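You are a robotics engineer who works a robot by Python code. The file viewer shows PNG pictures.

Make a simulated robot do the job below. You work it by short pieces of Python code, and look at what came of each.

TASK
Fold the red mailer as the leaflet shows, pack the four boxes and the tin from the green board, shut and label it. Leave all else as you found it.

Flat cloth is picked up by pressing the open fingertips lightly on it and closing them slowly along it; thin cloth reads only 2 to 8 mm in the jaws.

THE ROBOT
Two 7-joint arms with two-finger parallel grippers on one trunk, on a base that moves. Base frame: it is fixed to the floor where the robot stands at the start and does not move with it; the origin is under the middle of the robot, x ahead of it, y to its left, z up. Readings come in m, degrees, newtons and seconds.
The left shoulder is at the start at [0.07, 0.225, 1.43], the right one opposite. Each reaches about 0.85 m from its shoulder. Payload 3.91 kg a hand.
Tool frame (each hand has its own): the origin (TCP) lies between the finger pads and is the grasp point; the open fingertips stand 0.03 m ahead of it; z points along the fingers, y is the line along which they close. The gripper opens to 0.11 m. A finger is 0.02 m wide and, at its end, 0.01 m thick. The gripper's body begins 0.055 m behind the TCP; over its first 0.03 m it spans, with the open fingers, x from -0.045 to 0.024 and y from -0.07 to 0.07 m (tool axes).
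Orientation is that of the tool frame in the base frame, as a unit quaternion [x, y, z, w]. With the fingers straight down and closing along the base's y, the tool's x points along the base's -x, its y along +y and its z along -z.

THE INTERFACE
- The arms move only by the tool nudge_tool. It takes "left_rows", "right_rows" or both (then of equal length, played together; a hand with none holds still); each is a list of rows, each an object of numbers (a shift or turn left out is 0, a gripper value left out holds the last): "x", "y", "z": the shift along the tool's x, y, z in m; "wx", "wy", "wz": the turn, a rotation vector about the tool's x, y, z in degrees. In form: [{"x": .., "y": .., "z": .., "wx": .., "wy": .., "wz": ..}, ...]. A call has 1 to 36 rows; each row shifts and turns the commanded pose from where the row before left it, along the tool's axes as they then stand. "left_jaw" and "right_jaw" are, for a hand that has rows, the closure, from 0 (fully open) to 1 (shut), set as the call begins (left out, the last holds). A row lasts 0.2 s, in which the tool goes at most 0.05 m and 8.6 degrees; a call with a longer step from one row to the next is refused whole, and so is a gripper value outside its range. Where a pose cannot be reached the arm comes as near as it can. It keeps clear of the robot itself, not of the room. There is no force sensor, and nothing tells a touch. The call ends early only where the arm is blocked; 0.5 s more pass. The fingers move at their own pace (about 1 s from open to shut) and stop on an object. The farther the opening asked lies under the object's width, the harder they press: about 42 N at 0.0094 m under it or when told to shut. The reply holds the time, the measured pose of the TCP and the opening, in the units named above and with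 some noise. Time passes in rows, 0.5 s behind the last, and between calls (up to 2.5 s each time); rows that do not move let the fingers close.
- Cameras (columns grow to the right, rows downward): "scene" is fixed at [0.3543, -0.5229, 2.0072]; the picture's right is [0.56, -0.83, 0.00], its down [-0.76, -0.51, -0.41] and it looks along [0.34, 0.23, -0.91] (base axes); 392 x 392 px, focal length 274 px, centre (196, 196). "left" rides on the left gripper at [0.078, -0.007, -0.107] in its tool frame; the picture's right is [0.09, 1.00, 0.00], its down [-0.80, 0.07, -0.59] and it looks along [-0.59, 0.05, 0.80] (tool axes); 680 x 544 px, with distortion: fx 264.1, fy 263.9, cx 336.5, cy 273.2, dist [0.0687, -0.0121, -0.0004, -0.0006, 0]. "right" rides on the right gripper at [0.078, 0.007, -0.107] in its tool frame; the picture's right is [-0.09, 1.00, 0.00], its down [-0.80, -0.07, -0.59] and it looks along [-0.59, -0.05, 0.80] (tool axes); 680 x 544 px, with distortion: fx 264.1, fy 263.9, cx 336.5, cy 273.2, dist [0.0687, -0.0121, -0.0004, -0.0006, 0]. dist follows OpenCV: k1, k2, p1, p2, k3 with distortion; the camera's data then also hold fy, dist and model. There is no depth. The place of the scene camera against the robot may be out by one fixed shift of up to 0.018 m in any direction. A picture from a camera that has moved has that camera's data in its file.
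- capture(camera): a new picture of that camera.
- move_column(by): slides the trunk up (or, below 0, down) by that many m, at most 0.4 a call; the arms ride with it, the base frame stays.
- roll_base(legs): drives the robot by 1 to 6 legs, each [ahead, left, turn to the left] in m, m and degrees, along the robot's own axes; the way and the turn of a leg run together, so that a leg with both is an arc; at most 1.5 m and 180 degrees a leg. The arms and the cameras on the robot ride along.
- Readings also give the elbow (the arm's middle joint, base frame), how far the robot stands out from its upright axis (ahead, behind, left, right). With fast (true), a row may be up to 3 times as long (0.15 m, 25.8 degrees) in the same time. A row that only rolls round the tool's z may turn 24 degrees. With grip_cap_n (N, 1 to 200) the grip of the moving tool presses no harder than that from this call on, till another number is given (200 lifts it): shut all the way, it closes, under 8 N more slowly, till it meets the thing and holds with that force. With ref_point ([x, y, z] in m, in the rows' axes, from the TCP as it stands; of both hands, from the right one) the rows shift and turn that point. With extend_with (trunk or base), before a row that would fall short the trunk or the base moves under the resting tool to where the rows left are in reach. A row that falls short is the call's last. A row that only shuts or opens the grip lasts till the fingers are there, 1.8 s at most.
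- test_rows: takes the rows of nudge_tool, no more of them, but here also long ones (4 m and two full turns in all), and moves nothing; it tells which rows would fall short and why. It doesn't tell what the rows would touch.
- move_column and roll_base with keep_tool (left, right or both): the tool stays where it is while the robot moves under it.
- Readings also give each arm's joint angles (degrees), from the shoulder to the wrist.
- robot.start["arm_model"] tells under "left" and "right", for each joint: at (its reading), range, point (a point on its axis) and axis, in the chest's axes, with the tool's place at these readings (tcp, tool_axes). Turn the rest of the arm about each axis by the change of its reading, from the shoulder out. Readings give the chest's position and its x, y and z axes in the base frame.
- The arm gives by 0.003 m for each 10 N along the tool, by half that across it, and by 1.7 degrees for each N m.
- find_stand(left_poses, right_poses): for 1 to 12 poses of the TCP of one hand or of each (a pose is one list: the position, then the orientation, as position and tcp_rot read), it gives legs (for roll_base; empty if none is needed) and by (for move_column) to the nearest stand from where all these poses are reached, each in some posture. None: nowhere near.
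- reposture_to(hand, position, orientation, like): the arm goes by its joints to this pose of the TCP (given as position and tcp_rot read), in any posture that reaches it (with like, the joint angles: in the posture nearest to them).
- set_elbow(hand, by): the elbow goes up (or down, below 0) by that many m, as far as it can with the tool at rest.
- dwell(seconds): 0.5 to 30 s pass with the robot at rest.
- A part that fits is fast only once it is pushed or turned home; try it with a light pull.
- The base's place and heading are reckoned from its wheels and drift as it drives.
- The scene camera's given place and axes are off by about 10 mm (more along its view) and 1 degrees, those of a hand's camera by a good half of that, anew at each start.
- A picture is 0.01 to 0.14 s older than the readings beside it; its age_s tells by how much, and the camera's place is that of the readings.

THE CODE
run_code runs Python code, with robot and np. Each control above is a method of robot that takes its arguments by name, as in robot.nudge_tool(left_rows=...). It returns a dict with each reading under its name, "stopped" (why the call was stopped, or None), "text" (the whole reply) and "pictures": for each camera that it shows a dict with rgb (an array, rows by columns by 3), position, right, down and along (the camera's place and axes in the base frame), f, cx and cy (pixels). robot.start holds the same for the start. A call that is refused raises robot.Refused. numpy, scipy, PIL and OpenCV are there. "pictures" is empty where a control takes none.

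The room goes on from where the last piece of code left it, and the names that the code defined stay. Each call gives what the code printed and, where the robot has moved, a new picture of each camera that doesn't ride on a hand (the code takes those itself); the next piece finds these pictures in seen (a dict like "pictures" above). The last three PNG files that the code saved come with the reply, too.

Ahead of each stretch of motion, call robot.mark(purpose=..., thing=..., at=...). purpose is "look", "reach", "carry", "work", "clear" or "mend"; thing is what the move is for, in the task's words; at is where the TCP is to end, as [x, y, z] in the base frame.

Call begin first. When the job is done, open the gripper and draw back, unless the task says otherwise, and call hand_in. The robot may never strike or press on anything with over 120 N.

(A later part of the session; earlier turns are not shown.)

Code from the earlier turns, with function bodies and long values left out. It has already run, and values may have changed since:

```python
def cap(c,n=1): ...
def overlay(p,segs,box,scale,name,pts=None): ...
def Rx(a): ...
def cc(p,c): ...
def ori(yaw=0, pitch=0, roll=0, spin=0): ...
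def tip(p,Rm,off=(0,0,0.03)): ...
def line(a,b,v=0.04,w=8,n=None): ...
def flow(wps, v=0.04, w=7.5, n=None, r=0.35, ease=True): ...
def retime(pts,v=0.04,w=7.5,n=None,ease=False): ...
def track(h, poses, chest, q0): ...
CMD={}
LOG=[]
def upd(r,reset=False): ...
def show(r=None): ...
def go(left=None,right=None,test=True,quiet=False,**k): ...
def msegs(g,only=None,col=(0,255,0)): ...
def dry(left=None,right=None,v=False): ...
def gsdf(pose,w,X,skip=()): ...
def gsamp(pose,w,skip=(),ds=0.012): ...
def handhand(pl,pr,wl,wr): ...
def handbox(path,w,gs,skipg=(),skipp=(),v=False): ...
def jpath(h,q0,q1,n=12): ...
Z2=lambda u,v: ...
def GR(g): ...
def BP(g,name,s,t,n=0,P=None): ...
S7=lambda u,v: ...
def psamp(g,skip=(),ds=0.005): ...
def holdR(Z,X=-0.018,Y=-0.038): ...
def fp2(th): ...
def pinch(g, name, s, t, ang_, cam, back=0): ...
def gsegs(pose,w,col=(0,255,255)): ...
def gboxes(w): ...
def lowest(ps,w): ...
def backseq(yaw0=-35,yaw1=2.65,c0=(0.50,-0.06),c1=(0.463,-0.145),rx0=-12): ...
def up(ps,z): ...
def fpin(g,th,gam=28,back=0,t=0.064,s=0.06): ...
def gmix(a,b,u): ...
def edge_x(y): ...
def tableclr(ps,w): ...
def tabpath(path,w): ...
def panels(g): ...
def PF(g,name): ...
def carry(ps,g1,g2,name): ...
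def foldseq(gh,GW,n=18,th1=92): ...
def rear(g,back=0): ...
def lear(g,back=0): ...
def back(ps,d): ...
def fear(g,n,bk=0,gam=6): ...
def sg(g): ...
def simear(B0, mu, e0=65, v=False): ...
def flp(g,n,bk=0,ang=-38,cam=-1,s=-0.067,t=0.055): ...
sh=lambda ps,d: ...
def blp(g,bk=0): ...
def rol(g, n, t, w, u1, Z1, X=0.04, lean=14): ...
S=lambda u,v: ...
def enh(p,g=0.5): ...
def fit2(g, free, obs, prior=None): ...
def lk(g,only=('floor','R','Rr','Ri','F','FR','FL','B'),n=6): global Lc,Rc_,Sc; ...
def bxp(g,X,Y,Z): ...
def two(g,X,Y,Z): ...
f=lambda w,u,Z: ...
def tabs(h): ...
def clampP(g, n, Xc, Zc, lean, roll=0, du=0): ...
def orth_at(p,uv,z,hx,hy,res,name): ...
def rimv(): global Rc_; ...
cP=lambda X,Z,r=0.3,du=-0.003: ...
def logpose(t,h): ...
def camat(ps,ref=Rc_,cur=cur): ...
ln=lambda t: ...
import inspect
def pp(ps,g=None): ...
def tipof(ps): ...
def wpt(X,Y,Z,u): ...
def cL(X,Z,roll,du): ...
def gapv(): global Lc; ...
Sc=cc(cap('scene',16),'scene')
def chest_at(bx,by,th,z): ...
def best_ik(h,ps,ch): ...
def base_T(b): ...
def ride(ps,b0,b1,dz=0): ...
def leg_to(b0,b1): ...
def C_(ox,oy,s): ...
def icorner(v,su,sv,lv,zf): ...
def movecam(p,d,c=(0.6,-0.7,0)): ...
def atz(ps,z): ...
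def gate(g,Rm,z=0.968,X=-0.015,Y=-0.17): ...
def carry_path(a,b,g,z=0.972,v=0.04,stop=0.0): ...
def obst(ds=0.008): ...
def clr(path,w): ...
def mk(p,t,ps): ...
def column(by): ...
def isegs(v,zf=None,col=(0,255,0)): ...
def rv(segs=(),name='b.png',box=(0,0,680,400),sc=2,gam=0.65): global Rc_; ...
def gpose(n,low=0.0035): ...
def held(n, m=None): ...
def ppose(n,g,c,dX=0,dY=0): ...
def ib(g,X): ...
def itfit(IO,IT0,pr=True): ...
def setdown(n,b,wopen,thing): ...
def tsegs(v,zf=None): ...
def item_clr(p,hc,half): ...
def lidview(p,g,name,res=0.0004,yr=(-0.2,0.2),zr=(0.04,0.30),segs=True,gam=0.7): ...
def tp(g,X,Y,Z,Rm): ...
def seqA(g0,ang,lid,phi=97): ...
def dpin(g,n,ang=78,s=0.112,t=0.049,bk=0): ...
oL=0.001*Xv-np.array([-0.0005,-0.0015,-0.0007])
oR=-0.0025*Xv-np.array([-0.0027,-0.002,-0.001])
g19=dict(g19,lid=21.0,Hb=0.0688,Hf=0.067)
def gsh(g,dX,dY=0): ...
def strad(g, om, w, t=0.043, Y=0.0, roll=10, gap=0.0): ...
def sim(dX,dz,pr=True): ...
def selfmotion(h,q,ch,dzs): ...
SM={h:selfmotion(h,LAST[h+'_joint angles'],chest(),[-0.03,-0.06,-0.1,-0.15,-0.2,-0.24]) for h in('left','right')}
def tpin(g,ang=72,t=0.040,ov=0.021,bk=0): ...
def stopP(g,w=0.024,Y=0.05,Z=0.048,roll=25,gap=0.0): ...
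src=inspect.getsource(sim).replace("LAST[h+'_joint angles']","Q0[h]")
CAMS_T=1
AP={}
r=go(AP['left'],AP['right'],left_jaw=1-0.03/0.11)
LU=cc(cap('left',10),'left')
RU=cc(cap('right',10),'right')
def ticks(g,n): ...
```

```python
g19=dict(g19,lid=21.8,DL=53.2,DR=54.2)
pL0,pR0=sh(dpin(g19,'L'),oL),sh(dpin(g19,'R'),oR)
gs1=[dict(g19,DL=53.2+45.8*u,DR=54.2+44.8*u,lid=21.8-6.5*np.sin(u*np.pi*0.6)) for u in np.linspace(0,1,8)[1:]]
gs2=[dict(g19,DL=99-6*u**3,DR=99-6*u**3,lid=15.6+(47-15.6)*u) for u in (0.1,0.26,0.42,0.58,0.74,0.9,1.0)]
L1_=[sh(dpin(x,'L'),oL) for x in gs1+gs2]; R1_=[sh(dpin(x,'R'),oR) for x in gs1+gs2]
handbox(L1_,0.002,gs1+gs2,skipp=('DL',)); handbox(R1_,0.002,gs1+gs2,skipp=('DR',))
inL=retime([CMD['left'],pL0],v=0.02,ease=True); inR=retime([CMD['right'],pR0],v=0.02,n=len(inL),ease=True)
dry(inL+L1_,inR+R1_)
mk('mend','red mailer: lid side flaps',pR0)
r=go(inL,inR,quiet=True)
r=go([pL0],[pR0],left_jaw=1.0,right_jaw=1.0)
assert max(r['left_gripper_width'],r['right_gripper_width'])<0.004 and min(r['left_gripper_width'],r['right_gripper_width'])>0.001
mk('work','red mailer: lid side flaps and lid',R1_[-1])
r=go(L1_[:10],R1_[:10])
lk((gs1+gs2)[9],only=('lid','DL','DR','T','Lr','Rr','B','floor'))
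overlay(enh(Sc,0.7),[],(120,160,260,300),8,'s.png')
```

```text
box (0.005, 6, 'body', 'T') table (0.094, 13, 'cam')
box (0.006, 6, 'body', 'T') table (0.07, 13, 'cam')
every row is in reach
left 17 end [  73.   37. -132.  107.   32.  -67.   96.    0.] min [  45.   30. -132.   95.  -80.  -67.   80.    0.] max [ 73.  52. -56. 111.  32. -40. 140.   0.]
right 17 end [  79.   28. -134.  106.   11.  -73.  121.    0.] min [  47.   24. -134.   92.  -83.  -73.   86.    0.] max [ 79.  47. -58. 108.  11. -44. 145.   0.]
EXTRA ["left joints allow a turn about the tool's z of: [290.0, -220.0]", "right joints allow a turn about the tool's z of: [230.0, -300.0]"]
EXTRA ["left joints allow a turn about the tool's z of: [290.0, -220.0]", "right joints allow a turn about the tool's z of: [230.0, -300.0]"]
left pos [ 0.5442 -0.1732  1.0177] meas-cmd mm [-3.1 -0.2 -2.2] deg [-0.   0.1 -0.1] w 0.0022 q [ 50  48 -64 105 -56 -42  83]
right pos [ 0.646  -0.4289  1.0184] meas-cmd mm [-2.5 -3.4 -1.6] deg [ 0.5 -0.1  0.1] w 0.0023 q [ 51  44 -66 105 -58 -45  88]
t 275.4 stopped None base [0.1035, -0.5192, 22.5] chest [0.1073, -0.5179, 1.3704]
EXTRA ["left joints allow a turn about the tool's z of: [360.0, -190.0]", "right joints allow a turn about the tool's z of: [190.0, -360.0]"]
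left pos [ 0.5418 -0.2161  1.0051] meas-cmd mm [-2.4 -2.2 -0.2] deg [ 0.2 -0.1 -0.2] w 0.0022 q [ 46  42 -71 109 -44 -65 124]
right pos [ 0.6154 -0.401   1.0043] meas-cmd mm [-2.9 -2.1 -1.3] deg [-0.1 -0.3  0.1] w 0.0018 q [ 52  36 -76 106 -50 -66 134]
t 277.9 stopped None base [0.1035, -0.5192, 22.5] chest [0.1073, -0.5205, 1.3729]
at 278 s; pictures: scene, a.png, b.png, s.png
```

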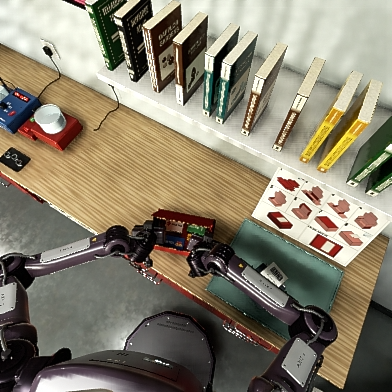

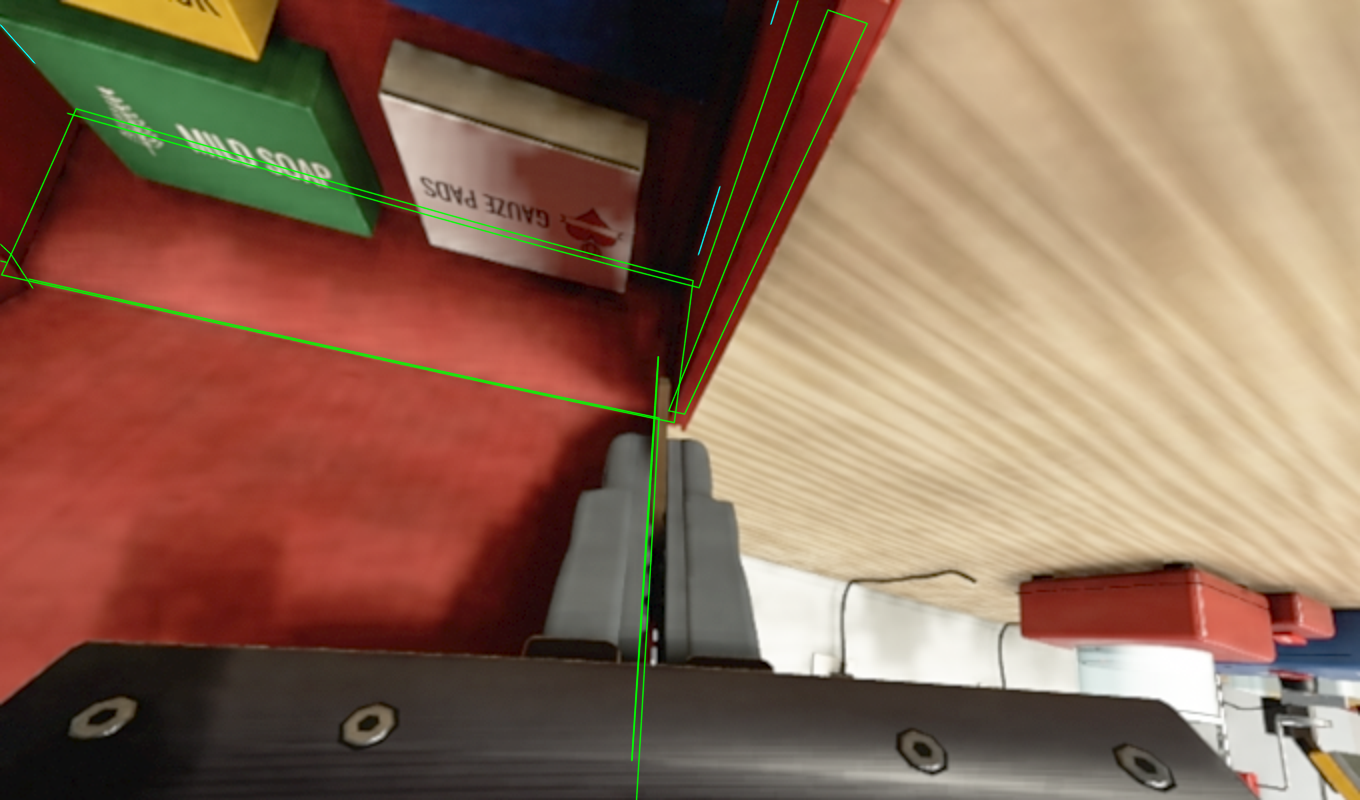

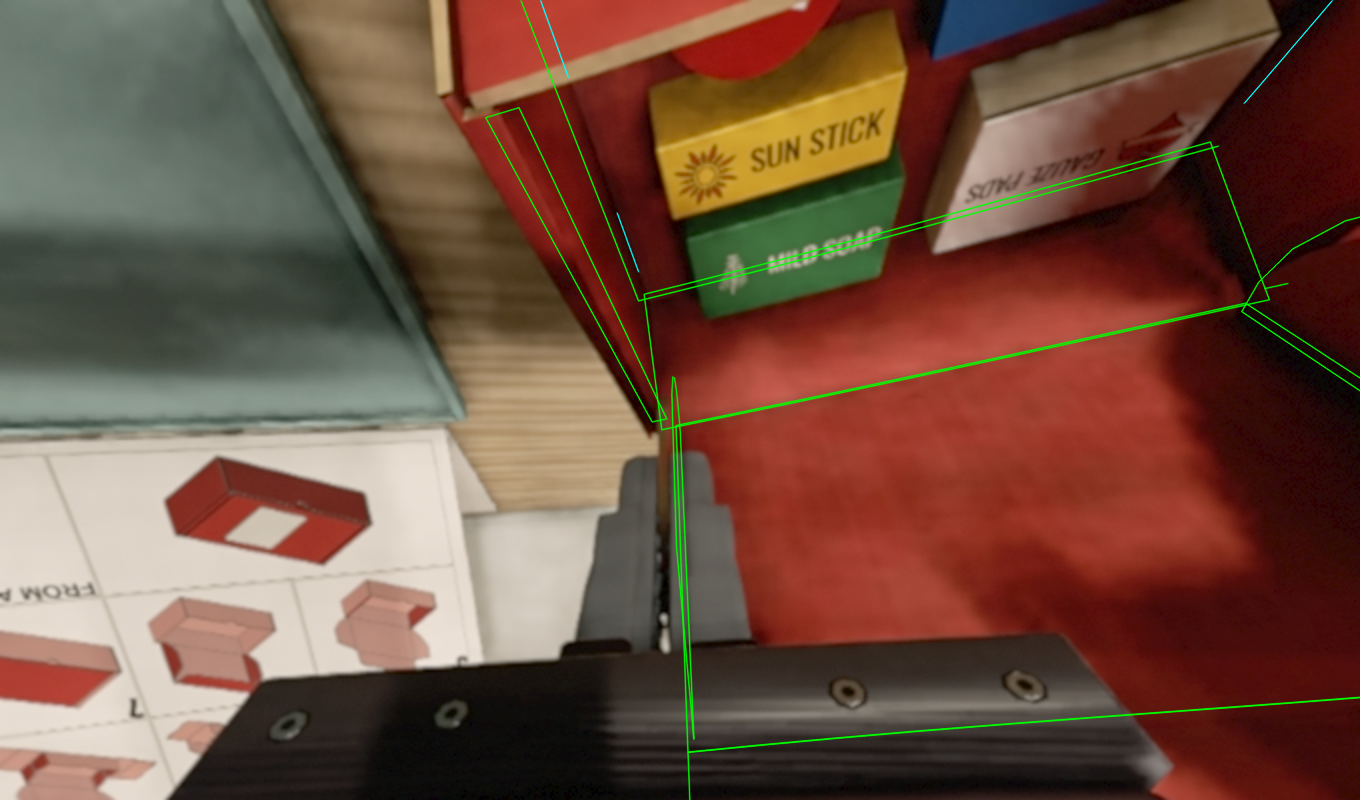

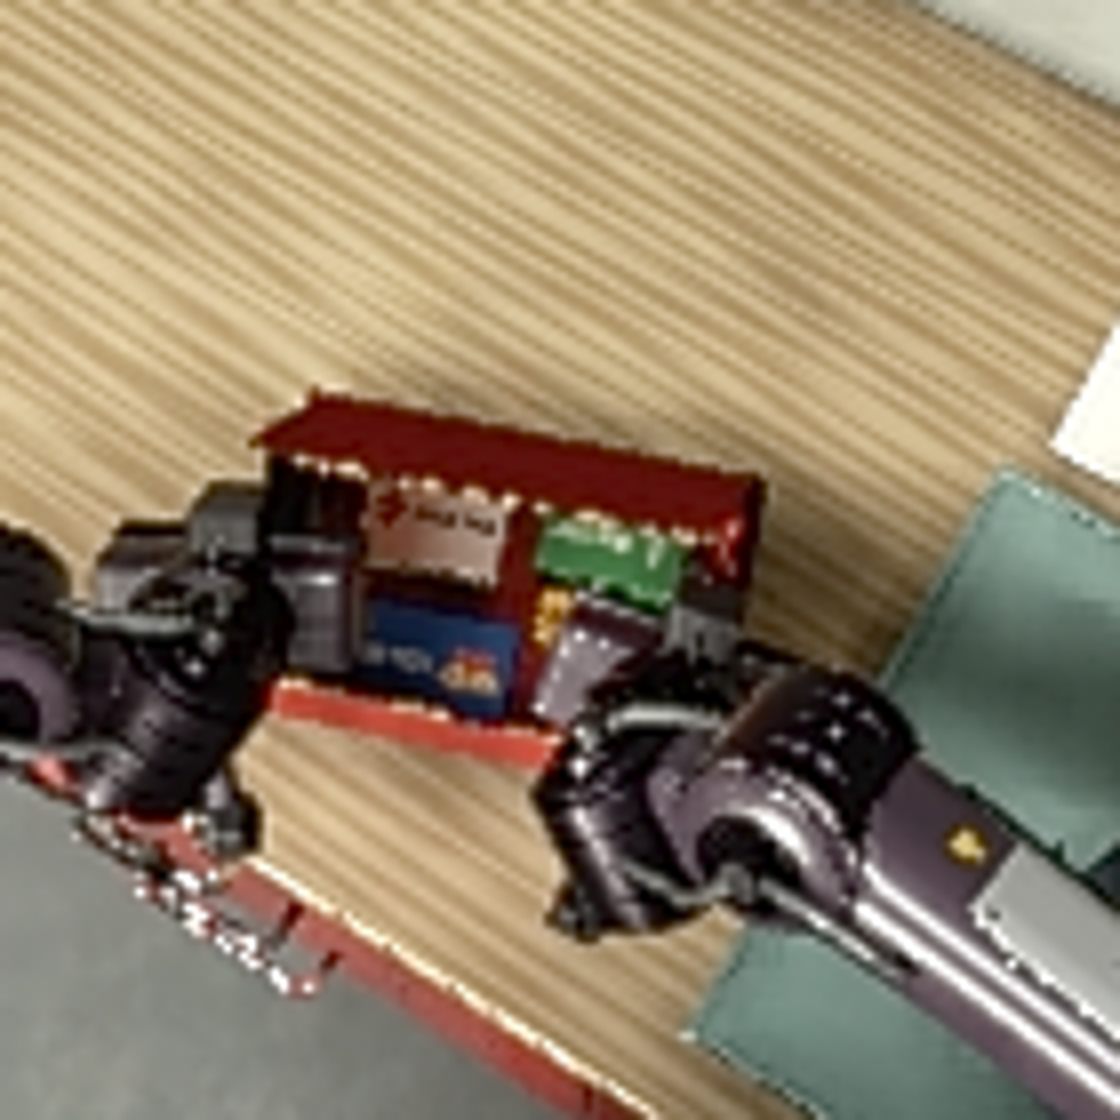

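```python
import inspect
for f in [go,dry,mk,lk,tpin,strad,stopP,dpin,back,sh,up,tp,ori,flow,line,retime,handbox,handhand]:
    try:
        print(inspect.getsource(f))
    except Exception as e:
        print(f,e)
print(len(L1_),len(R1_),oL,oR)
print(g19)
print(gs2[-1])
```

```text
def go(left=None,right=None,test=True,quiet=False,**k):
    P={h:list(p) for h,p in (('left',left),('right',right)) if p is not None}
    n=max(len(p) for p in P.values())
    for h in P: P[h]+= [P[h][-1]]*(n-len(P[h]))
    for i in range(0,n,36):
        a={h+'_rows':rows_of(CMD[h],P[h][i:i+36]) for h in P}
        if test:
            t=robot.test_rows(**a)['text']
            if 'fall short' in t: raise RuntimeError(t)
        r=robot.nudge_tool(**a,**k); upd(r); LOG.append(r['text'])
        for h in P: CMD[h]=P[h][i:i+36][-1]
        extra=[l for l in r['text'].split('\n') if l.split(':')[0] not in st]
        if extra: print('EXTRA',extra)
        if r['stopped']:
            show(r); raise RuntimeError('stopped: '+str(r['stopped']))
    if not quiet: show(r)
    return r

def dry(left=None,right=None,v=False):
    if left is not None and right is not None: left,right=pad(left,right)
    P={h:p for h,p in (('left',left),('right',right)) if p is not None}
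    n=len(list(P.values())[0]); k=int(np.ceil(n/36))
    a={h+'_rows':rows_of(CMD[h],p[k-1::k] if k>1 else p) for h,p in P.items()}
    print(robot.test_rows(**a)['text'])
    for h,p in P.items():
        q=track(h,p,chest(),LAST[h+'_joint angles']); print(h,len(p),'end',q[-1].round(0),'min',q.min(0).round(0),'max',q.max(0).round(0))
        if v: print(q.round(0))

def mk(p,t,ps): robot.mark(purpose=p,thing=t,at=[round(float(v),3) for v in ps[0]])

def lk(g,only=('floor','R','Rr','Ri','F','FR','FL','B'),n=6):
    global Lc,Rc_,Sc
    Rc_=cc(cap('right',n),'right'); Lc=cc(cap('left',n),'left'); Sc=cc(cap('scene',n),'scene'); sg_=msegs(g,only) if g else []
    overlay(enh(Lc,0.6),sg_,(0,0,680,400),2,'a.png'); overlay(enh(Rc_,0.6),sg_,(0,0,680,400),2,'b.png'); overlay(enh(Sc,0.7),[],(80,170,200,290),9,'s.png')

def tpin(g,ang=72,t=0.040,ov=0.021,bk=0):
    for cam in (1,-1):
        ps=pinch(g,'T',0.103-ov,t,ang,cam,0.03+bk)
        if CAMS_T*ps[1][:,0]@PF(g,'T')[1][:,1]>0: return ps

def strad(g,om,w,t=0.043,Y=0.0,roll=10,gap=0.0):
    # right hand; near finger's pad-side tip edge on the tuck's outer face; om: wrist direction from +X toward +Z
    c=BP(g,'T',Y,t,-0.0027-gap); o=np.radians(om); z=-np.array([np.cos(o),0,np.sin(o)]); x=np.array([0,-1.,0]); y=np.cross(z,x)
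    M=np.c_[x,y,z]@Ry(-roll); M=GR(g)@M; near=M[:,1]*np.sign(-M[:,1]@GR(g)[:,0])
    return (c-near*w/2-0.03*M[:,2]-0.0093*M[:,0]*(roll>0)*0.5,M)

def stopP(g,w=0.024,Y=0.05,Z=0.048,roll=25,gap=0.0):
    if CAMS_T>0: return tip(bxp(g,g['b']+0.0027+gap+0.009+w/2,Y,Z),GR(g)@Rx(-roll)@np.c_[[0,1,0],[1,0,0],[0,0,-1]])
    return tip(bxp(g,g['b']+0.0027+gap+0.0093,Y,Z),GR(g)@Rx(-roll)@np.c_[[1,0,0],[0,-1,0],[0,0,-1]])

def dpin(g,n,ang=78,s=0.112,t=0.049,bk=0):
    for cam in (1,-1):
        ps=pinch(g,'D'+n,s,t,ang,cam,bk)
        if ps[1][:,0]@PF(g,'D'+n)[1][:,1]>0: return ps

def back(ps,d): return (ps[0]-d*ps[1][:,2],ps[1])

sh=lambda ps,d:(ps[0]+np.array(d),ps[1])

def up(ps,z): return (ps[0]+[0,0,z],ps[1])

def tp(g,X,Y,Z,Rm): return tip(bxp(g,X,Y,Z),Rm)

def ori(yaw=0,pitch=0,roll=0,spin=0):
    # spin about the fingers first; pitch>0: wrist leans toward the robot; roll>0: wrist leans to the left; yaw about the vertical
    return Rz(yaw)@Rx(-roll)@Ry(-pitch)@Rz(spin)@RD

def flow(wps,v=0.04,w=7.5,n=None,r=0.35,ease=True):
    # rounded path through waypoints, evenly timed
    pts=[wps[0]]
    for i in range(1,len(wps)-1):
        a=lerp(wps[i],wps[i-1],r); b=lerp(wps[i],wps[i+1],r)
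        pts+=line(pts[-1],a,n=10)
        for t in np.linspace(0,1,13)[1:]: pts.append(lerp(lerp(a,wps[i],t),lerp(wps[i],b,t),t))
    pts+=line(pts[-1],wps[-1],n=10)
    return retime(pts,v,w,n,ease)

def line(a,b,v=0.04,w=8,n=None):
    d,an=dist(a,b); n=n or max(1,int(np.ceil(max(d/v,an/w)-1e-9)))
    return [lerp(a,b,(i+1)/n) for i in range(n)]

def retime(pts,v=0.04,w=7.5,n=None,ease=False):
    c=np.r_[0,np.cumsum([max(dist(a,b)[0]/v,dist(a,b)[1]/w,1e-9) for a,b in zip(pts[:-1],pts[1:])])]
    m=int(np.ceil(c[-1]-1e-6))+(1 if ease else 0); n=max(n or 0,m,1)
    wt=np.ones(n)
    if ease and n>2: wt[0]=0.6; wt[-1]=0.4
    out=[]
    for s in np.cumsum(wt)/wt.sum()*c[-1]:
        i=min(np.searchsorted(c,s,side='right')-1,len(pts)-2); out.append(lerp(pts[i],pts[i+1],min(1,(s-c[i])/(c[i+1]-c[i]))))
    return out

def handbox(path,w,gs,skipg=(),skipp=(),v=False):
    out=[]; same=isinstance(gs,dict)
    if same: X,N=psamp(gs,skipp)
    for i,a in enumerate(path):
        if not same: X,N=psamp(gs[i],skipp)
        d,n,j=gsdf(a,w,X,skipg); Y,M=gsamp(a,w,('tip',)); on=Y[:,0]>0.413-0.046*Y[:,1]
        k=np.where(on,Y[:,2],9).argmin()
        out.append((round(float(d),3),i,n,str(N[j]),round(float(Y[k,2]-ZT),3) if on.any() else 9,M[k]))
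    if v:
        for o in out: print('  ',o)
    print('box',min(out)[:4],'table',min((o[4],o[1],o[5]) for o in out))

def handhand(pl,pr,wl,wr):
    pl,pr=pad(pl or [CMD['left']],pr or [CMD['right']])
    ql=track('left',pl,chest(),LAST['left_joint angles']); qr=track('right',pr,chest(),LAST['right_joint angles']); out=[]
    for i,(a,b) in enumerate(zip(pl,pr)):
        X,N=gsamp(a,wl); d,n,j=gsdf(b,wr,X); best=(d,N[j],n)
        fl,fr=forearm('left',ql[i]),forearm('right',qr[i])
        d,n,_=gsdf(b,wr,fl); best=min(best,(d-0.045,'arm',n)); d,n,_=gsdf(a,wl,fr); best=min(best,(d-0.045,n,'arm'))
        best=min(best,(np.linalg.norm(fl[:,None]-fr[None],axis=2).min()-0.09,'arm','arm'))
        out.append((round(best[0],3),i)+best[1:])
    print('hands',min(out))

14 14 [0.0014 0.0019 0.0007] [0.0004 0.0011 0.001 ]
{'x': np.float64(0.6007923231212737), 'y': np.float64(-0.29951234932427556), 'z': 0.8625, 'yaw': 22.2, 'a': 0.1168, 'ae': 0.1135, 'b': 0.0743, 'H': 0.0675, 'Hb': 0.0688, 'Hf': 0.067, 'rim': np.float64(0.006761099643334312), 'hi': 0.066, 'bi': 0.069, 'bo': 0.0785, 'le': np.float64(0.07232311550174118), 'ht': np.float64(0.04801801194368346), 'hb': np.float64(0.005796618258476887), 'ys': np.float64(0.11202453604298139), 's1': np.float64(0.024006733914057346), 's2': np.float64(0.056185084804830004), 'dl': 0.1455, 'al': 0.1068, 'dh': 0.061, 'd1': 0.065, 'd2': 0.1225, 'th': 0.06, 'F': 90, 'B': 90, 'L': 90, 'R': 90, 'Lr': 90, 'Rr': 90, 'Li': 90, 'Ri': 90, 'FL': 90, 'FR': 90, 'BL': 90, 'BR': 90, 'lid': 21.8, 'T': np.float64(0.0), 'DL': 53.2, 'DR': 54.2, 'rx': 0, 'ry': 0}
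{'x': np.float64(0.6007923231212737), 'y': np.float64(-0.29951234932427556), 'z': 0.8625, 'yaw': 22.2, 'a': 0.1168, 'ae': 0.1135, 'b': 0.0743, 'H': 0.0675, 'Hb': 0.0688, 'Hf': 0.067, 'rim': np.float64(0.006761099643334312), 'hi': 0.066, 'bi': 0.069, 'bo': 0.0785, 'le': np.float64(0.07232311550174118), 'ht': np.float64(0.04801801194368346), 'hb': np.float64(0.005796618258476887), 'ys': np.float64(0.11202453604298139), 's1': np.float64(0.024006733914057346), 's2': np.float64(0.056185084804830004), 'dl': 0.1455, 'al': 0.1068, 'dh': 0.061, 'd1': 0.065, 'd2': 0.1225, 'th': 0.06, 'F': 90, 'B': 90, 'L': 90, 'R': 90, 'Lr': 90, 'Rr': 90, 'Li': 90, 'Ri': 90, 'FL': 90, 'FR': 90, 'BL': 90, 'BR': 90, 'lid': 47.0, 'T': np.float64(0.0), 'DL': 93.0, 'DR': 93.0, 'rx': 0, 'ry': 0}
at 278 s; pictures: none, as the robot has not moved
```

```python
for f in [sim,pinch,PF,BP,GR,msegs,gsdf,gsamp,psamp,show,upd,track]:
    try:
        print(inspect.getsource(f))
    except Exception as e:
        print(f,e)
lk(gs2[9],('F','lid','DL','DR','T','Rr','Lr'))
overlay(enh(Sc,0.7),[],(120,160,260,300),8,'s.png')
```

```text
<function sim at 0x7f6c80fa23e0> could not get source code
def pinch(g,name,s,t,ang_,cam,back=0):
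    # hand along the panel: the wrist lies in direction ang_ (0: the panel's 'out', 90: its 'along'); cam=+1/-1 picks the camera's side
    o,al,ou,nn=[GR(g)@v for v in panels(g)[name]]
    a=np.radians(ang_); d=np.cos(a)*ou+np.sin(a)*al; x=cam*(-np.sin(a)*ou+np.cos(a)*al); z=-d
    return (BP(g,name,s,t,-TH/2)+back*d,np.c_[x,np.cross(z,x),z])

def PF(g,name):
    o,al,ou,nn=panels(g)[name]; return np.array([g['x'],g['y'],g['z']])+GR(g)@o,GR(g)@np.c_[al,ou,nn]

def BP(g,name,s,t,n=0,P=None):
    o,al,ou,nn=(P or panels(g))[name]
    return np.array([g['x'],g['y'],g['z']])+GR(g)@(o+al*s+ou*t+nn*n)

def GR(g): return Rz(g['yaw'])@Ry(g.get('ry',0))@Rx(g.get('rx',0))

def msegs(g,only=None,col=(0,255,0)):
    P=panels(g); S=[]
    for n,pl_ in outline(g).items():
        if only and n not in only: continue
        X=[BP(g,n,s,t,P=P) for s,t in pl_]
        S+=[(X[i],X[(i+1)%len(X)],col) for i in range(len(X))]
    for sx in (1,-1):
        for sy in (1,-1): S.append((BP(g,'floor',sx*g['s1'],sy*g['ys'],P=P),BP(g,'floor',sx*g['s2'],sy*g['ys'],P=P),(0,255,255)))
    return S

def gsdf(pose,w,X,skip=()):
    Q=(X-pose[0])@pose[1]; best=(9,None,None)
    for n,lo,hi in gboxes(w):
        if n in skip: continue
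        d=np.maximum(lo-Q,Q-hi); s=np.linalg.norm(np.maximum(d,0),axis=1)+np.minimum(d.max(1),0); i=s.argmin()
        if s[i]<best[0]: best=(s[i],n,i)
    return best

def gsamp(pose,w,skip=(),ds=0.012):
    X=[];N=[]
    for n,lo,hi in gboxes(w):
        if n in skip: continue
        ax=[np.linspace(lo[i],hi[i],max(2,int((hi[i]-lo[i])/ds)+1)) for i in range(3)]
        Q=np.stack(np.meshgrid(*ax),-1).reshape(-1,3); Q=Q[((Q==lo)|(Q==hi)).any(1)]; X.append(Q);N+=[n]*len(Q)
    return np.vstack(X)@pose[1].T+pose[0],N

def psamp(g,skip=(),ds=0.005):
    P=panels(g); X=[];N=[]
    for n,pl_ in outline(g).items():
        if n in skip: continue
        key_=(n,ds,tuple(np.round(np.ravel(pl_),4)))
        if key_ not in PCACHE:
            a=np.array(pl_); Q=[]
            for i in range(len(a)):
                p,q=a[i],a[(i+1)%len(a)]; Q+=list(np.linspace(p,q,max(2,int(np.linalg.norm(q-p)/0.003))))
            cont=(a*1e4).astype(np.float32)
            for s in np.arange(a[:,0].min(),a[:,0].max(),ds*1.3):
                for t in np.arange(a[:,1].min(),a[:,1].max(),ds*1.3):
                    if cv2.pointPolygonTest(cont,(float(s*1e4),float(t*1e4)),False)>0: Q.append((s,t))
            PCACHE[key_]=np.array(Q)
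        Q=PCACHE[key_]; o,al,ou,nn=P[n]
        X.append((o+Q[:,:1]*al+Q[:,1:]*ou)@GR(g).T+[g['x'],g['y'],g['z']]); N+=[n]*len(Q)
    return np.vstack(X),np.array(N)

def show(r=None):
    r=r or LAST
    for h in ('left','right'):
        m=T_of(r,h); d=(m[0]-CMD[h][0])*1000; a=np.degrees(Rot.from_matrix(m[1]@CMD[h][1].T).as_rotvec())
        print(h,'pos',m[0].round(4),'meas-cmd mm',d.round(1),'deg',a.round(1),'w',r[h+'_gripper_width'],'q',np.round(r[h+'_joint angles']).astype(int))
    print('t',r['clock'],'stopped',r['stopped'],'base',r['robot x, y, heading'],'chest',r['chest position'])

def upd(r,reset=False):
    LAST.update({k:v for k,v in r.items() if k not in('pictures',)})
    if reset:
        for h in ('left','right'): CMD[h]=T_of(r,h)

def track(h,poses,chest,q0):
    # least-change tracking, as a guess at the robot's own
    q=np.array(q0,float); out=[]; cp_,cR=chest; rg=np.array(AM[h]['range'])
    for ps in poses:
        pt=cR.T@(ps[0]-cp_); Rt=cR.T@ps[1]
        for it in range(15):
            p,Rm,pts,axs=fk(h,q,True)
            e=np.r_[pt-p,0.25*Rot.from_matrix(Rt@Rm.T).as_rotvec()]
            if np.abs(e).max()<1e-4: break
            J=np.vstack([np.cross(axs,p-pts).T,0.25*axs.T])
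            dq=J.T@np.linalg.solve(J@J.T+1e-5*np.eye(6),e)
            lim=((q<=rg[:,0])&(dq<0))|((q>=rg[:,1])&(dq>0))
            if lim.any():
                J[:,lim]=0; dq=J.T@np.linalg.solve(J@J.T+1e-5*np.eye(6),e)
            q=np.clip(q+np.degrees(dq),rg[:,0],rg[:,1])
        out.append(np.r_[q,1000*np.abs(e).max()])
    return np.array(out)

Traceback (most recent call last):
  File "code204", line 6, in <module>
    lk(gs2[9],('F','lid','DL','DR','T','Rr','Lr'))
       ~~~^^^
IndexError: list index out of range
at 278 s; pictures: none, as the robot has not moved
```

```python
print(len(gs2),[(round(g['lid'],1),round(g['DL'],1)) for g in gs2])
for i,(a,b) in enumerate(zip(L1_,R1_)): print(i,pp(a,g19),'|',pp(b,g19))
gn=dict(g19,lid=29,DL=80,DR=80)
lk(gn,('F','lid','DL','DR','T','Rr','Lr'))
overlay(enh(Sc,0.7),[],(120,160,260,300),8,'s.png')
show()
```

```text
7 [(18.7, 99.0), (23.8, 98.9), (28.8, 98.6), (33.8, 97.8), (38.8, 96.6), (43.9, 94.6), (47.0, 93.0)]
0 tcp [-0.002  0.133  0.159] tip [0.013 0.13  0.133] z [ 0.5  -0.1  -0.86] x [-0.72  0.49 -0.49] y [0.47 0.86 0.17] | tcp [-0.003 -0.13   0.159] tip [ 0.012 -0.127  0.133] z [ 0.51  0.1  -0.86] x [-0.73 -0.48 -0.49] y [-0.46  0.87 -0.17]
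1 tcp [-0.002  0.128  0.16 ] tip [0.013 0.125 0.134] z [ 0.49 -0.08 -0.87] x [-0.78  0.39 -0.48] y [0.38 0.92 0.13] | tcp [-0.003 -0.125  0.16 ] tip [ 0.012 -0.123  0.134] z [ 0.49  0.08 -0.87] x [-0.79 -0.38 -0.48] y [-0.37  0.92 -0.12]
2 tcp [-0.001  0.122  0.161] tip [0.013 0.121 0.135] z [ 0.48 -0.06 -0.88] x [-0.83  0.29 -0.47] y [0.28 0.96 0.09] | tcp [-0.003 -0.12   0.162] tip [ 0.012 -0.118  0.135] z [ 0.48  0.06 -0.88] x [-0.83 -0.28 -0.47] y [-0.27  0.96 -0.08]
3 tcp [-0.001  0.117  0.162] tip [0.013 0.116 0.136] z [ 0.47 -0.04 -0.88] x [-0.87  0.18 -0.47] y [0.18 0.98 0.05] | tcp [-0.002 -0.115  0.163] tip [ 0.012 -0.114  0.136] z [ 0.47  0.04 -0.88] x [-0.87 -0.17 -0.47] y [-0.17  0.98 -0.05]
4 tcp [-0.001  0.111  0.163] tip [0.013 0.111 0.136] z [ 0.46 -0.01 -0.89] x [-0.88  0.07 -0.46] y [0.07 1.   0.02] | tcp [-0.002 -0.109  0.163] tip [ 0.012 -0.109  0.137] z [ 0.46  0.01 -0.89] x [-0.89 -0.06 -0.46] y [-0.06  1.   -0.02]
5 tcp [-0.     0.106  0.163] tip [0.013 0.106 0.136] z [ 0.46  0.01 -0.89] x [-0.89 -0.04 -0.46] y [-0.04  1.   -0.01] | tcp [-0.002 -0.104  0.163] tip [ 0.012 -0.104  0.137] z [ 0.46 -0.01 -0.89] x [-0.89  0.04 -0.46] y [0.04 1.   0.01]
6 tcp [-0.     0.1    0.163] tip [0.013 0.101 0.136] z [ 0.46  0.03 -0.89] x [-0.87 -0.15 -0.46] y [-0.15  0.99 -0.04] | tcp [-0.002 -0.098  0.163] tip [ 0.012 -0.099  0.137] z [ 0.46 -0.03 -0.89] x [-0.87  0.15 -0.46] y [0.15 0.99 0.04]
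7 tcp [-0.005  0.1    0.159] tip [0.01  0.101 0.133] z [ 0.51  0.03 -0.86] x [-0.85 -0.15 -0.51] y [-0.15  0.99 -0.05] | tcp [-0.007 -0.098  0.159] tip [ 0.009 -0.099  0.133] z [ 0.51 -0.03 -0.86] x [-0.85  0.15 -0.51] y [0.15 0.99 0.05]
8 tcp [-0.013  0.1    0.151] tip [0.004 0.101 0.127] z [ 0.58  0.03 -0.81] x [-0.8  -0.15 -0.58] y [-0.14  0.99 -0.06] | tcp [-0.014 -0.098  0.151] tip [ 0.003 -0.099  0.127] z [ 0.58 -0.03 -0.81] x [-0.8   0.15 -0.58] y [0.14 0.99 0.06]
9 tcp [-0.02   0.101  0.143] tip [-0.001  0.102  0.12 ] z [ 0.65  0.03 -0.76] x [-0.75 -0.15 -0.65] y [-0.13  0.99 -0.07] | tcp [-0.021 -0.099  0.143] tip [-0.002 -0.1    0.12 ] z [ 0.65 -0.03 -0.76] x [-0.75  0.15 -0.65] y [0.13 0.99 0.07]
10 tcp [-0.026  0.101  0.134] tip [-0.005  0.102  0.113] z [ 0.72  0.03 -0.7 ] x [-0.69 -0.13 -0.71] y [-0.11  0.99 -0.08] | tcp [-0.028 -0.099  0.134] tip [-0.006 -0.1    0.113] z [ 0.72 -0.03 -0.7 ] x [-0.69  0.13 -0.71] y [0.11 0.99 0.08]
11 tcp [-0.032  0.102  0.125] tip [-0.009  0.103  0.106] z [ 0.77  0.02 -0.63] x [-0.63 -0.11 -0.77] y [-0.09  0.99 -0.07] | tcp [-0.033 -0.1    0.125] tip [-0.01  -0.101  0.106] z [ 0.77 -0.02 -0.63] x [-0.63  0.11 -0.77] y [0.09 0.99 0.07]
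12 tcp [-0.036  0.104  0.115] tip [-0.012  0.105  0.098] z [ 0.83  0.02 -0.56] x [-0.56 -0.08 -0.83] y [-0.06  1.   -0.06] | tcp [-0.038 -0.102  0.115] tip [-0.013 -0.103  0.098] z [ 0.83 -0.02 -0.56] x [-0.56  0.08 -0.83] y [0.06 1.   0.06]
13 tcp [-0.039  0.105  0.109] tip [-0.013  0.106  0.093] z [ 0.86  0.01 -0.52] x [-0.51 -0.05 -0.86] y [-0.04  1.   -0.04] | tcp [-0.04  -0.103  0.109] tip [-0.015 -0.104  0.093] z [ 0.86 -0.01 -0.52] x [-0.51  0.05 -0.86] y [0.04 1.   0.04]
left pos [ 0.5418 -0.2161  1.0051] meas-cmd mm [-2.4 -2.2 -0.2] deg [ 0.2 -0.1 -0.2] w 0.0022 q [ 46  42 -71 109 -44 -65 124]
right pos [ 0.6154 -0.401   1.0043] meas-cmd mm [-2.9 -2.1 -1.3] deg [-0.1 -0.3  0.1] w 0.0018 q [ 52  36 -76 106 -50 -66 134]
t 277.9 stopped None base [0.1035, -0.5192, 22.5] chest [0.1073, -0.5205, 1.3729]
at 278 s; pictures: a.png, b.png, s.png
```

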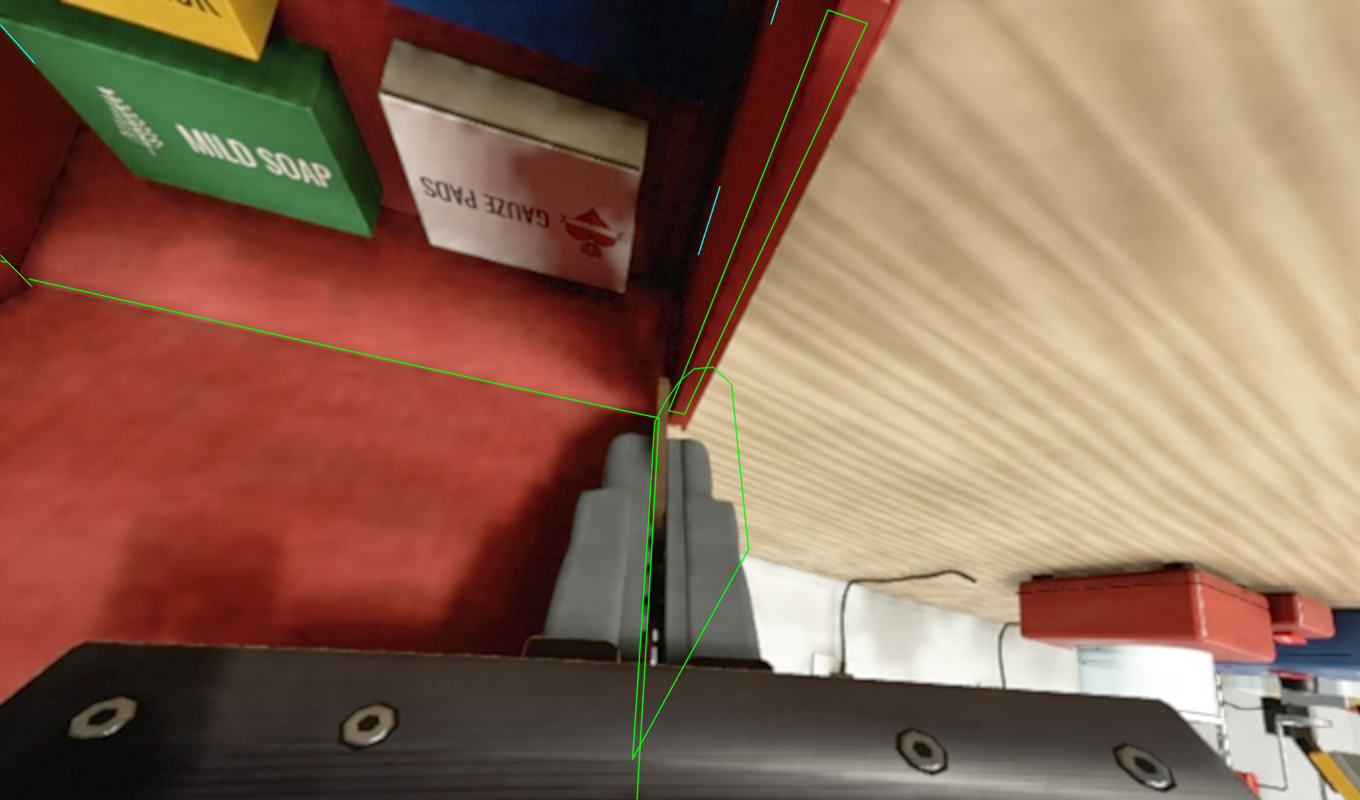

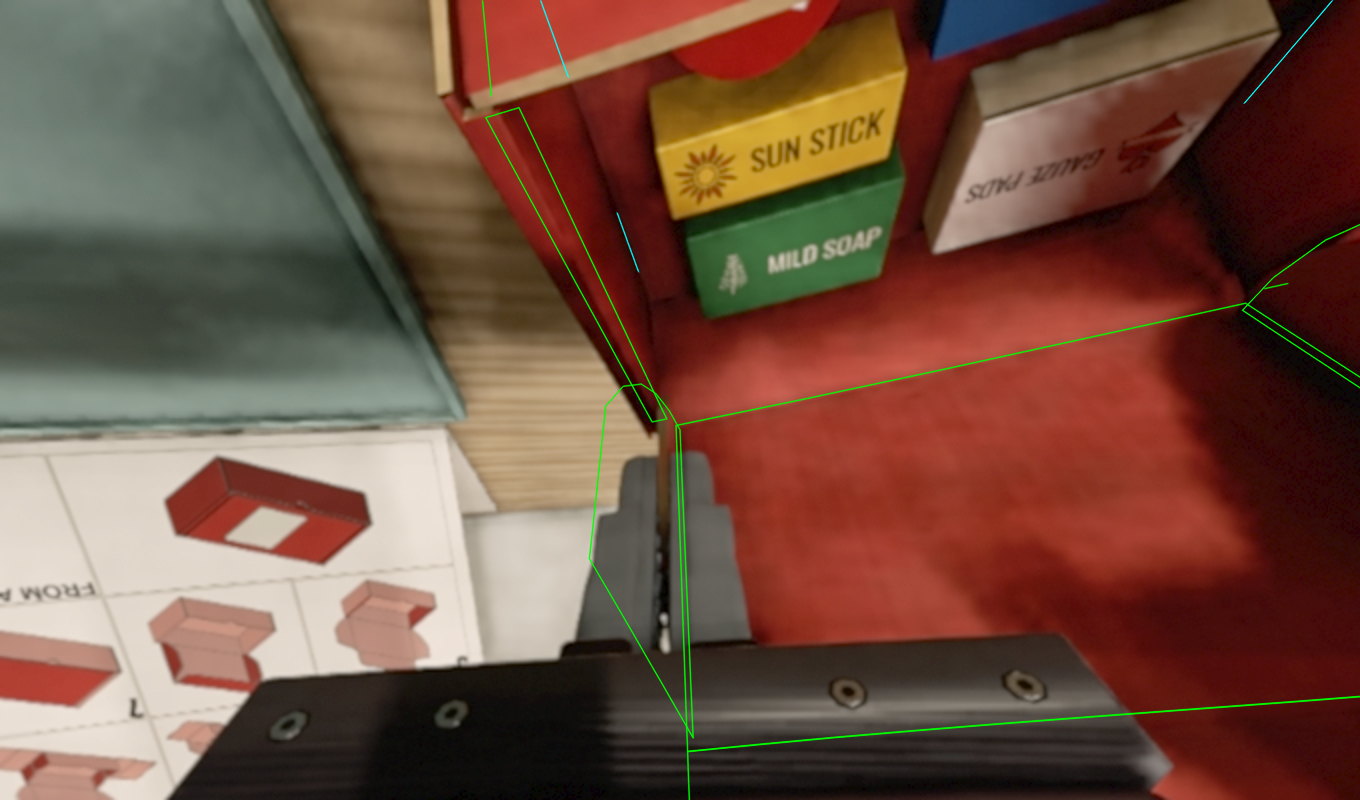

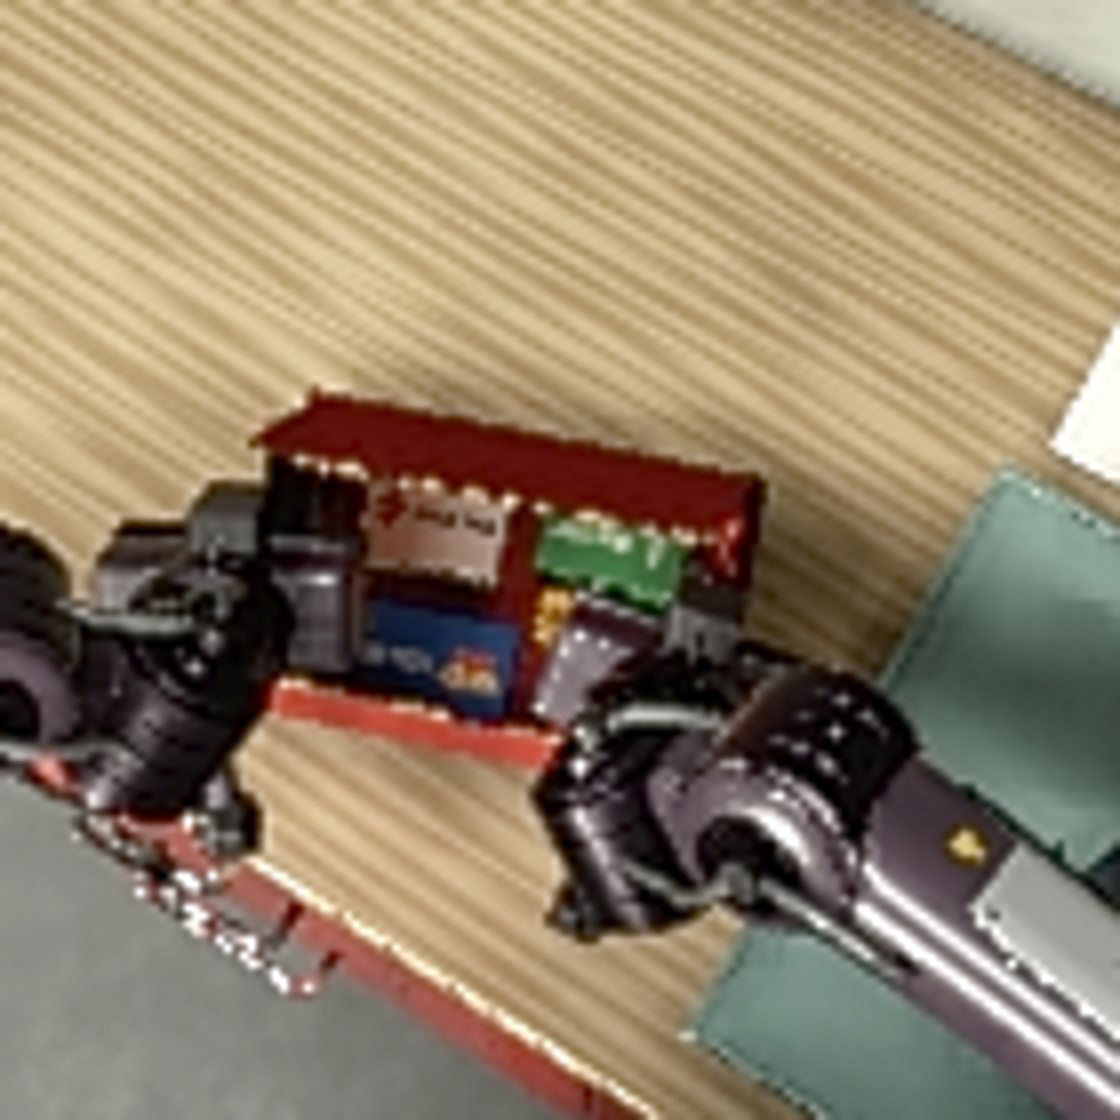

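```python
mk('work','red mailer lid',R1_[-1])
go(L1_[10:],R1_[10:])
lk(gs2[-1],('F','lid','DL','DR','T','Rr','Lr'))
overlay(enh(Sc,0.7),msegs(gs2[-1],('lid','T','F')),(120,160,260,300),8,'s.png')
```

```text
EXTRA ["left joints allow a turn about the tool's z of: [330.0, -180.0]", "right joints allow a turn about the tool's z of: [180.0, -360.0]"]
left pos [ 0.5225 -0.2182  0.9694] meas-cmd mm [-2.4 -1.6 -1.7] deg [ 0.2 -0.1 -0.3] w 0.0022 q [  76   35 -136  108   32  -68  100]
right pos [ 0.6    -0.4134  0.9709] meas-cmd mm [-2.6 -2.9 -0.5] deg [-0.  -0.3 -0.2] w 0.0018 q [  81   27 -136  107    8  -74  126]
t 279.1 stopped None base [0.1035, -0.5192, 22.5] chest [0.1082, -0.518, 1.3722]
at 279 s; pictures: scene, a.png, b.png, s.png
```

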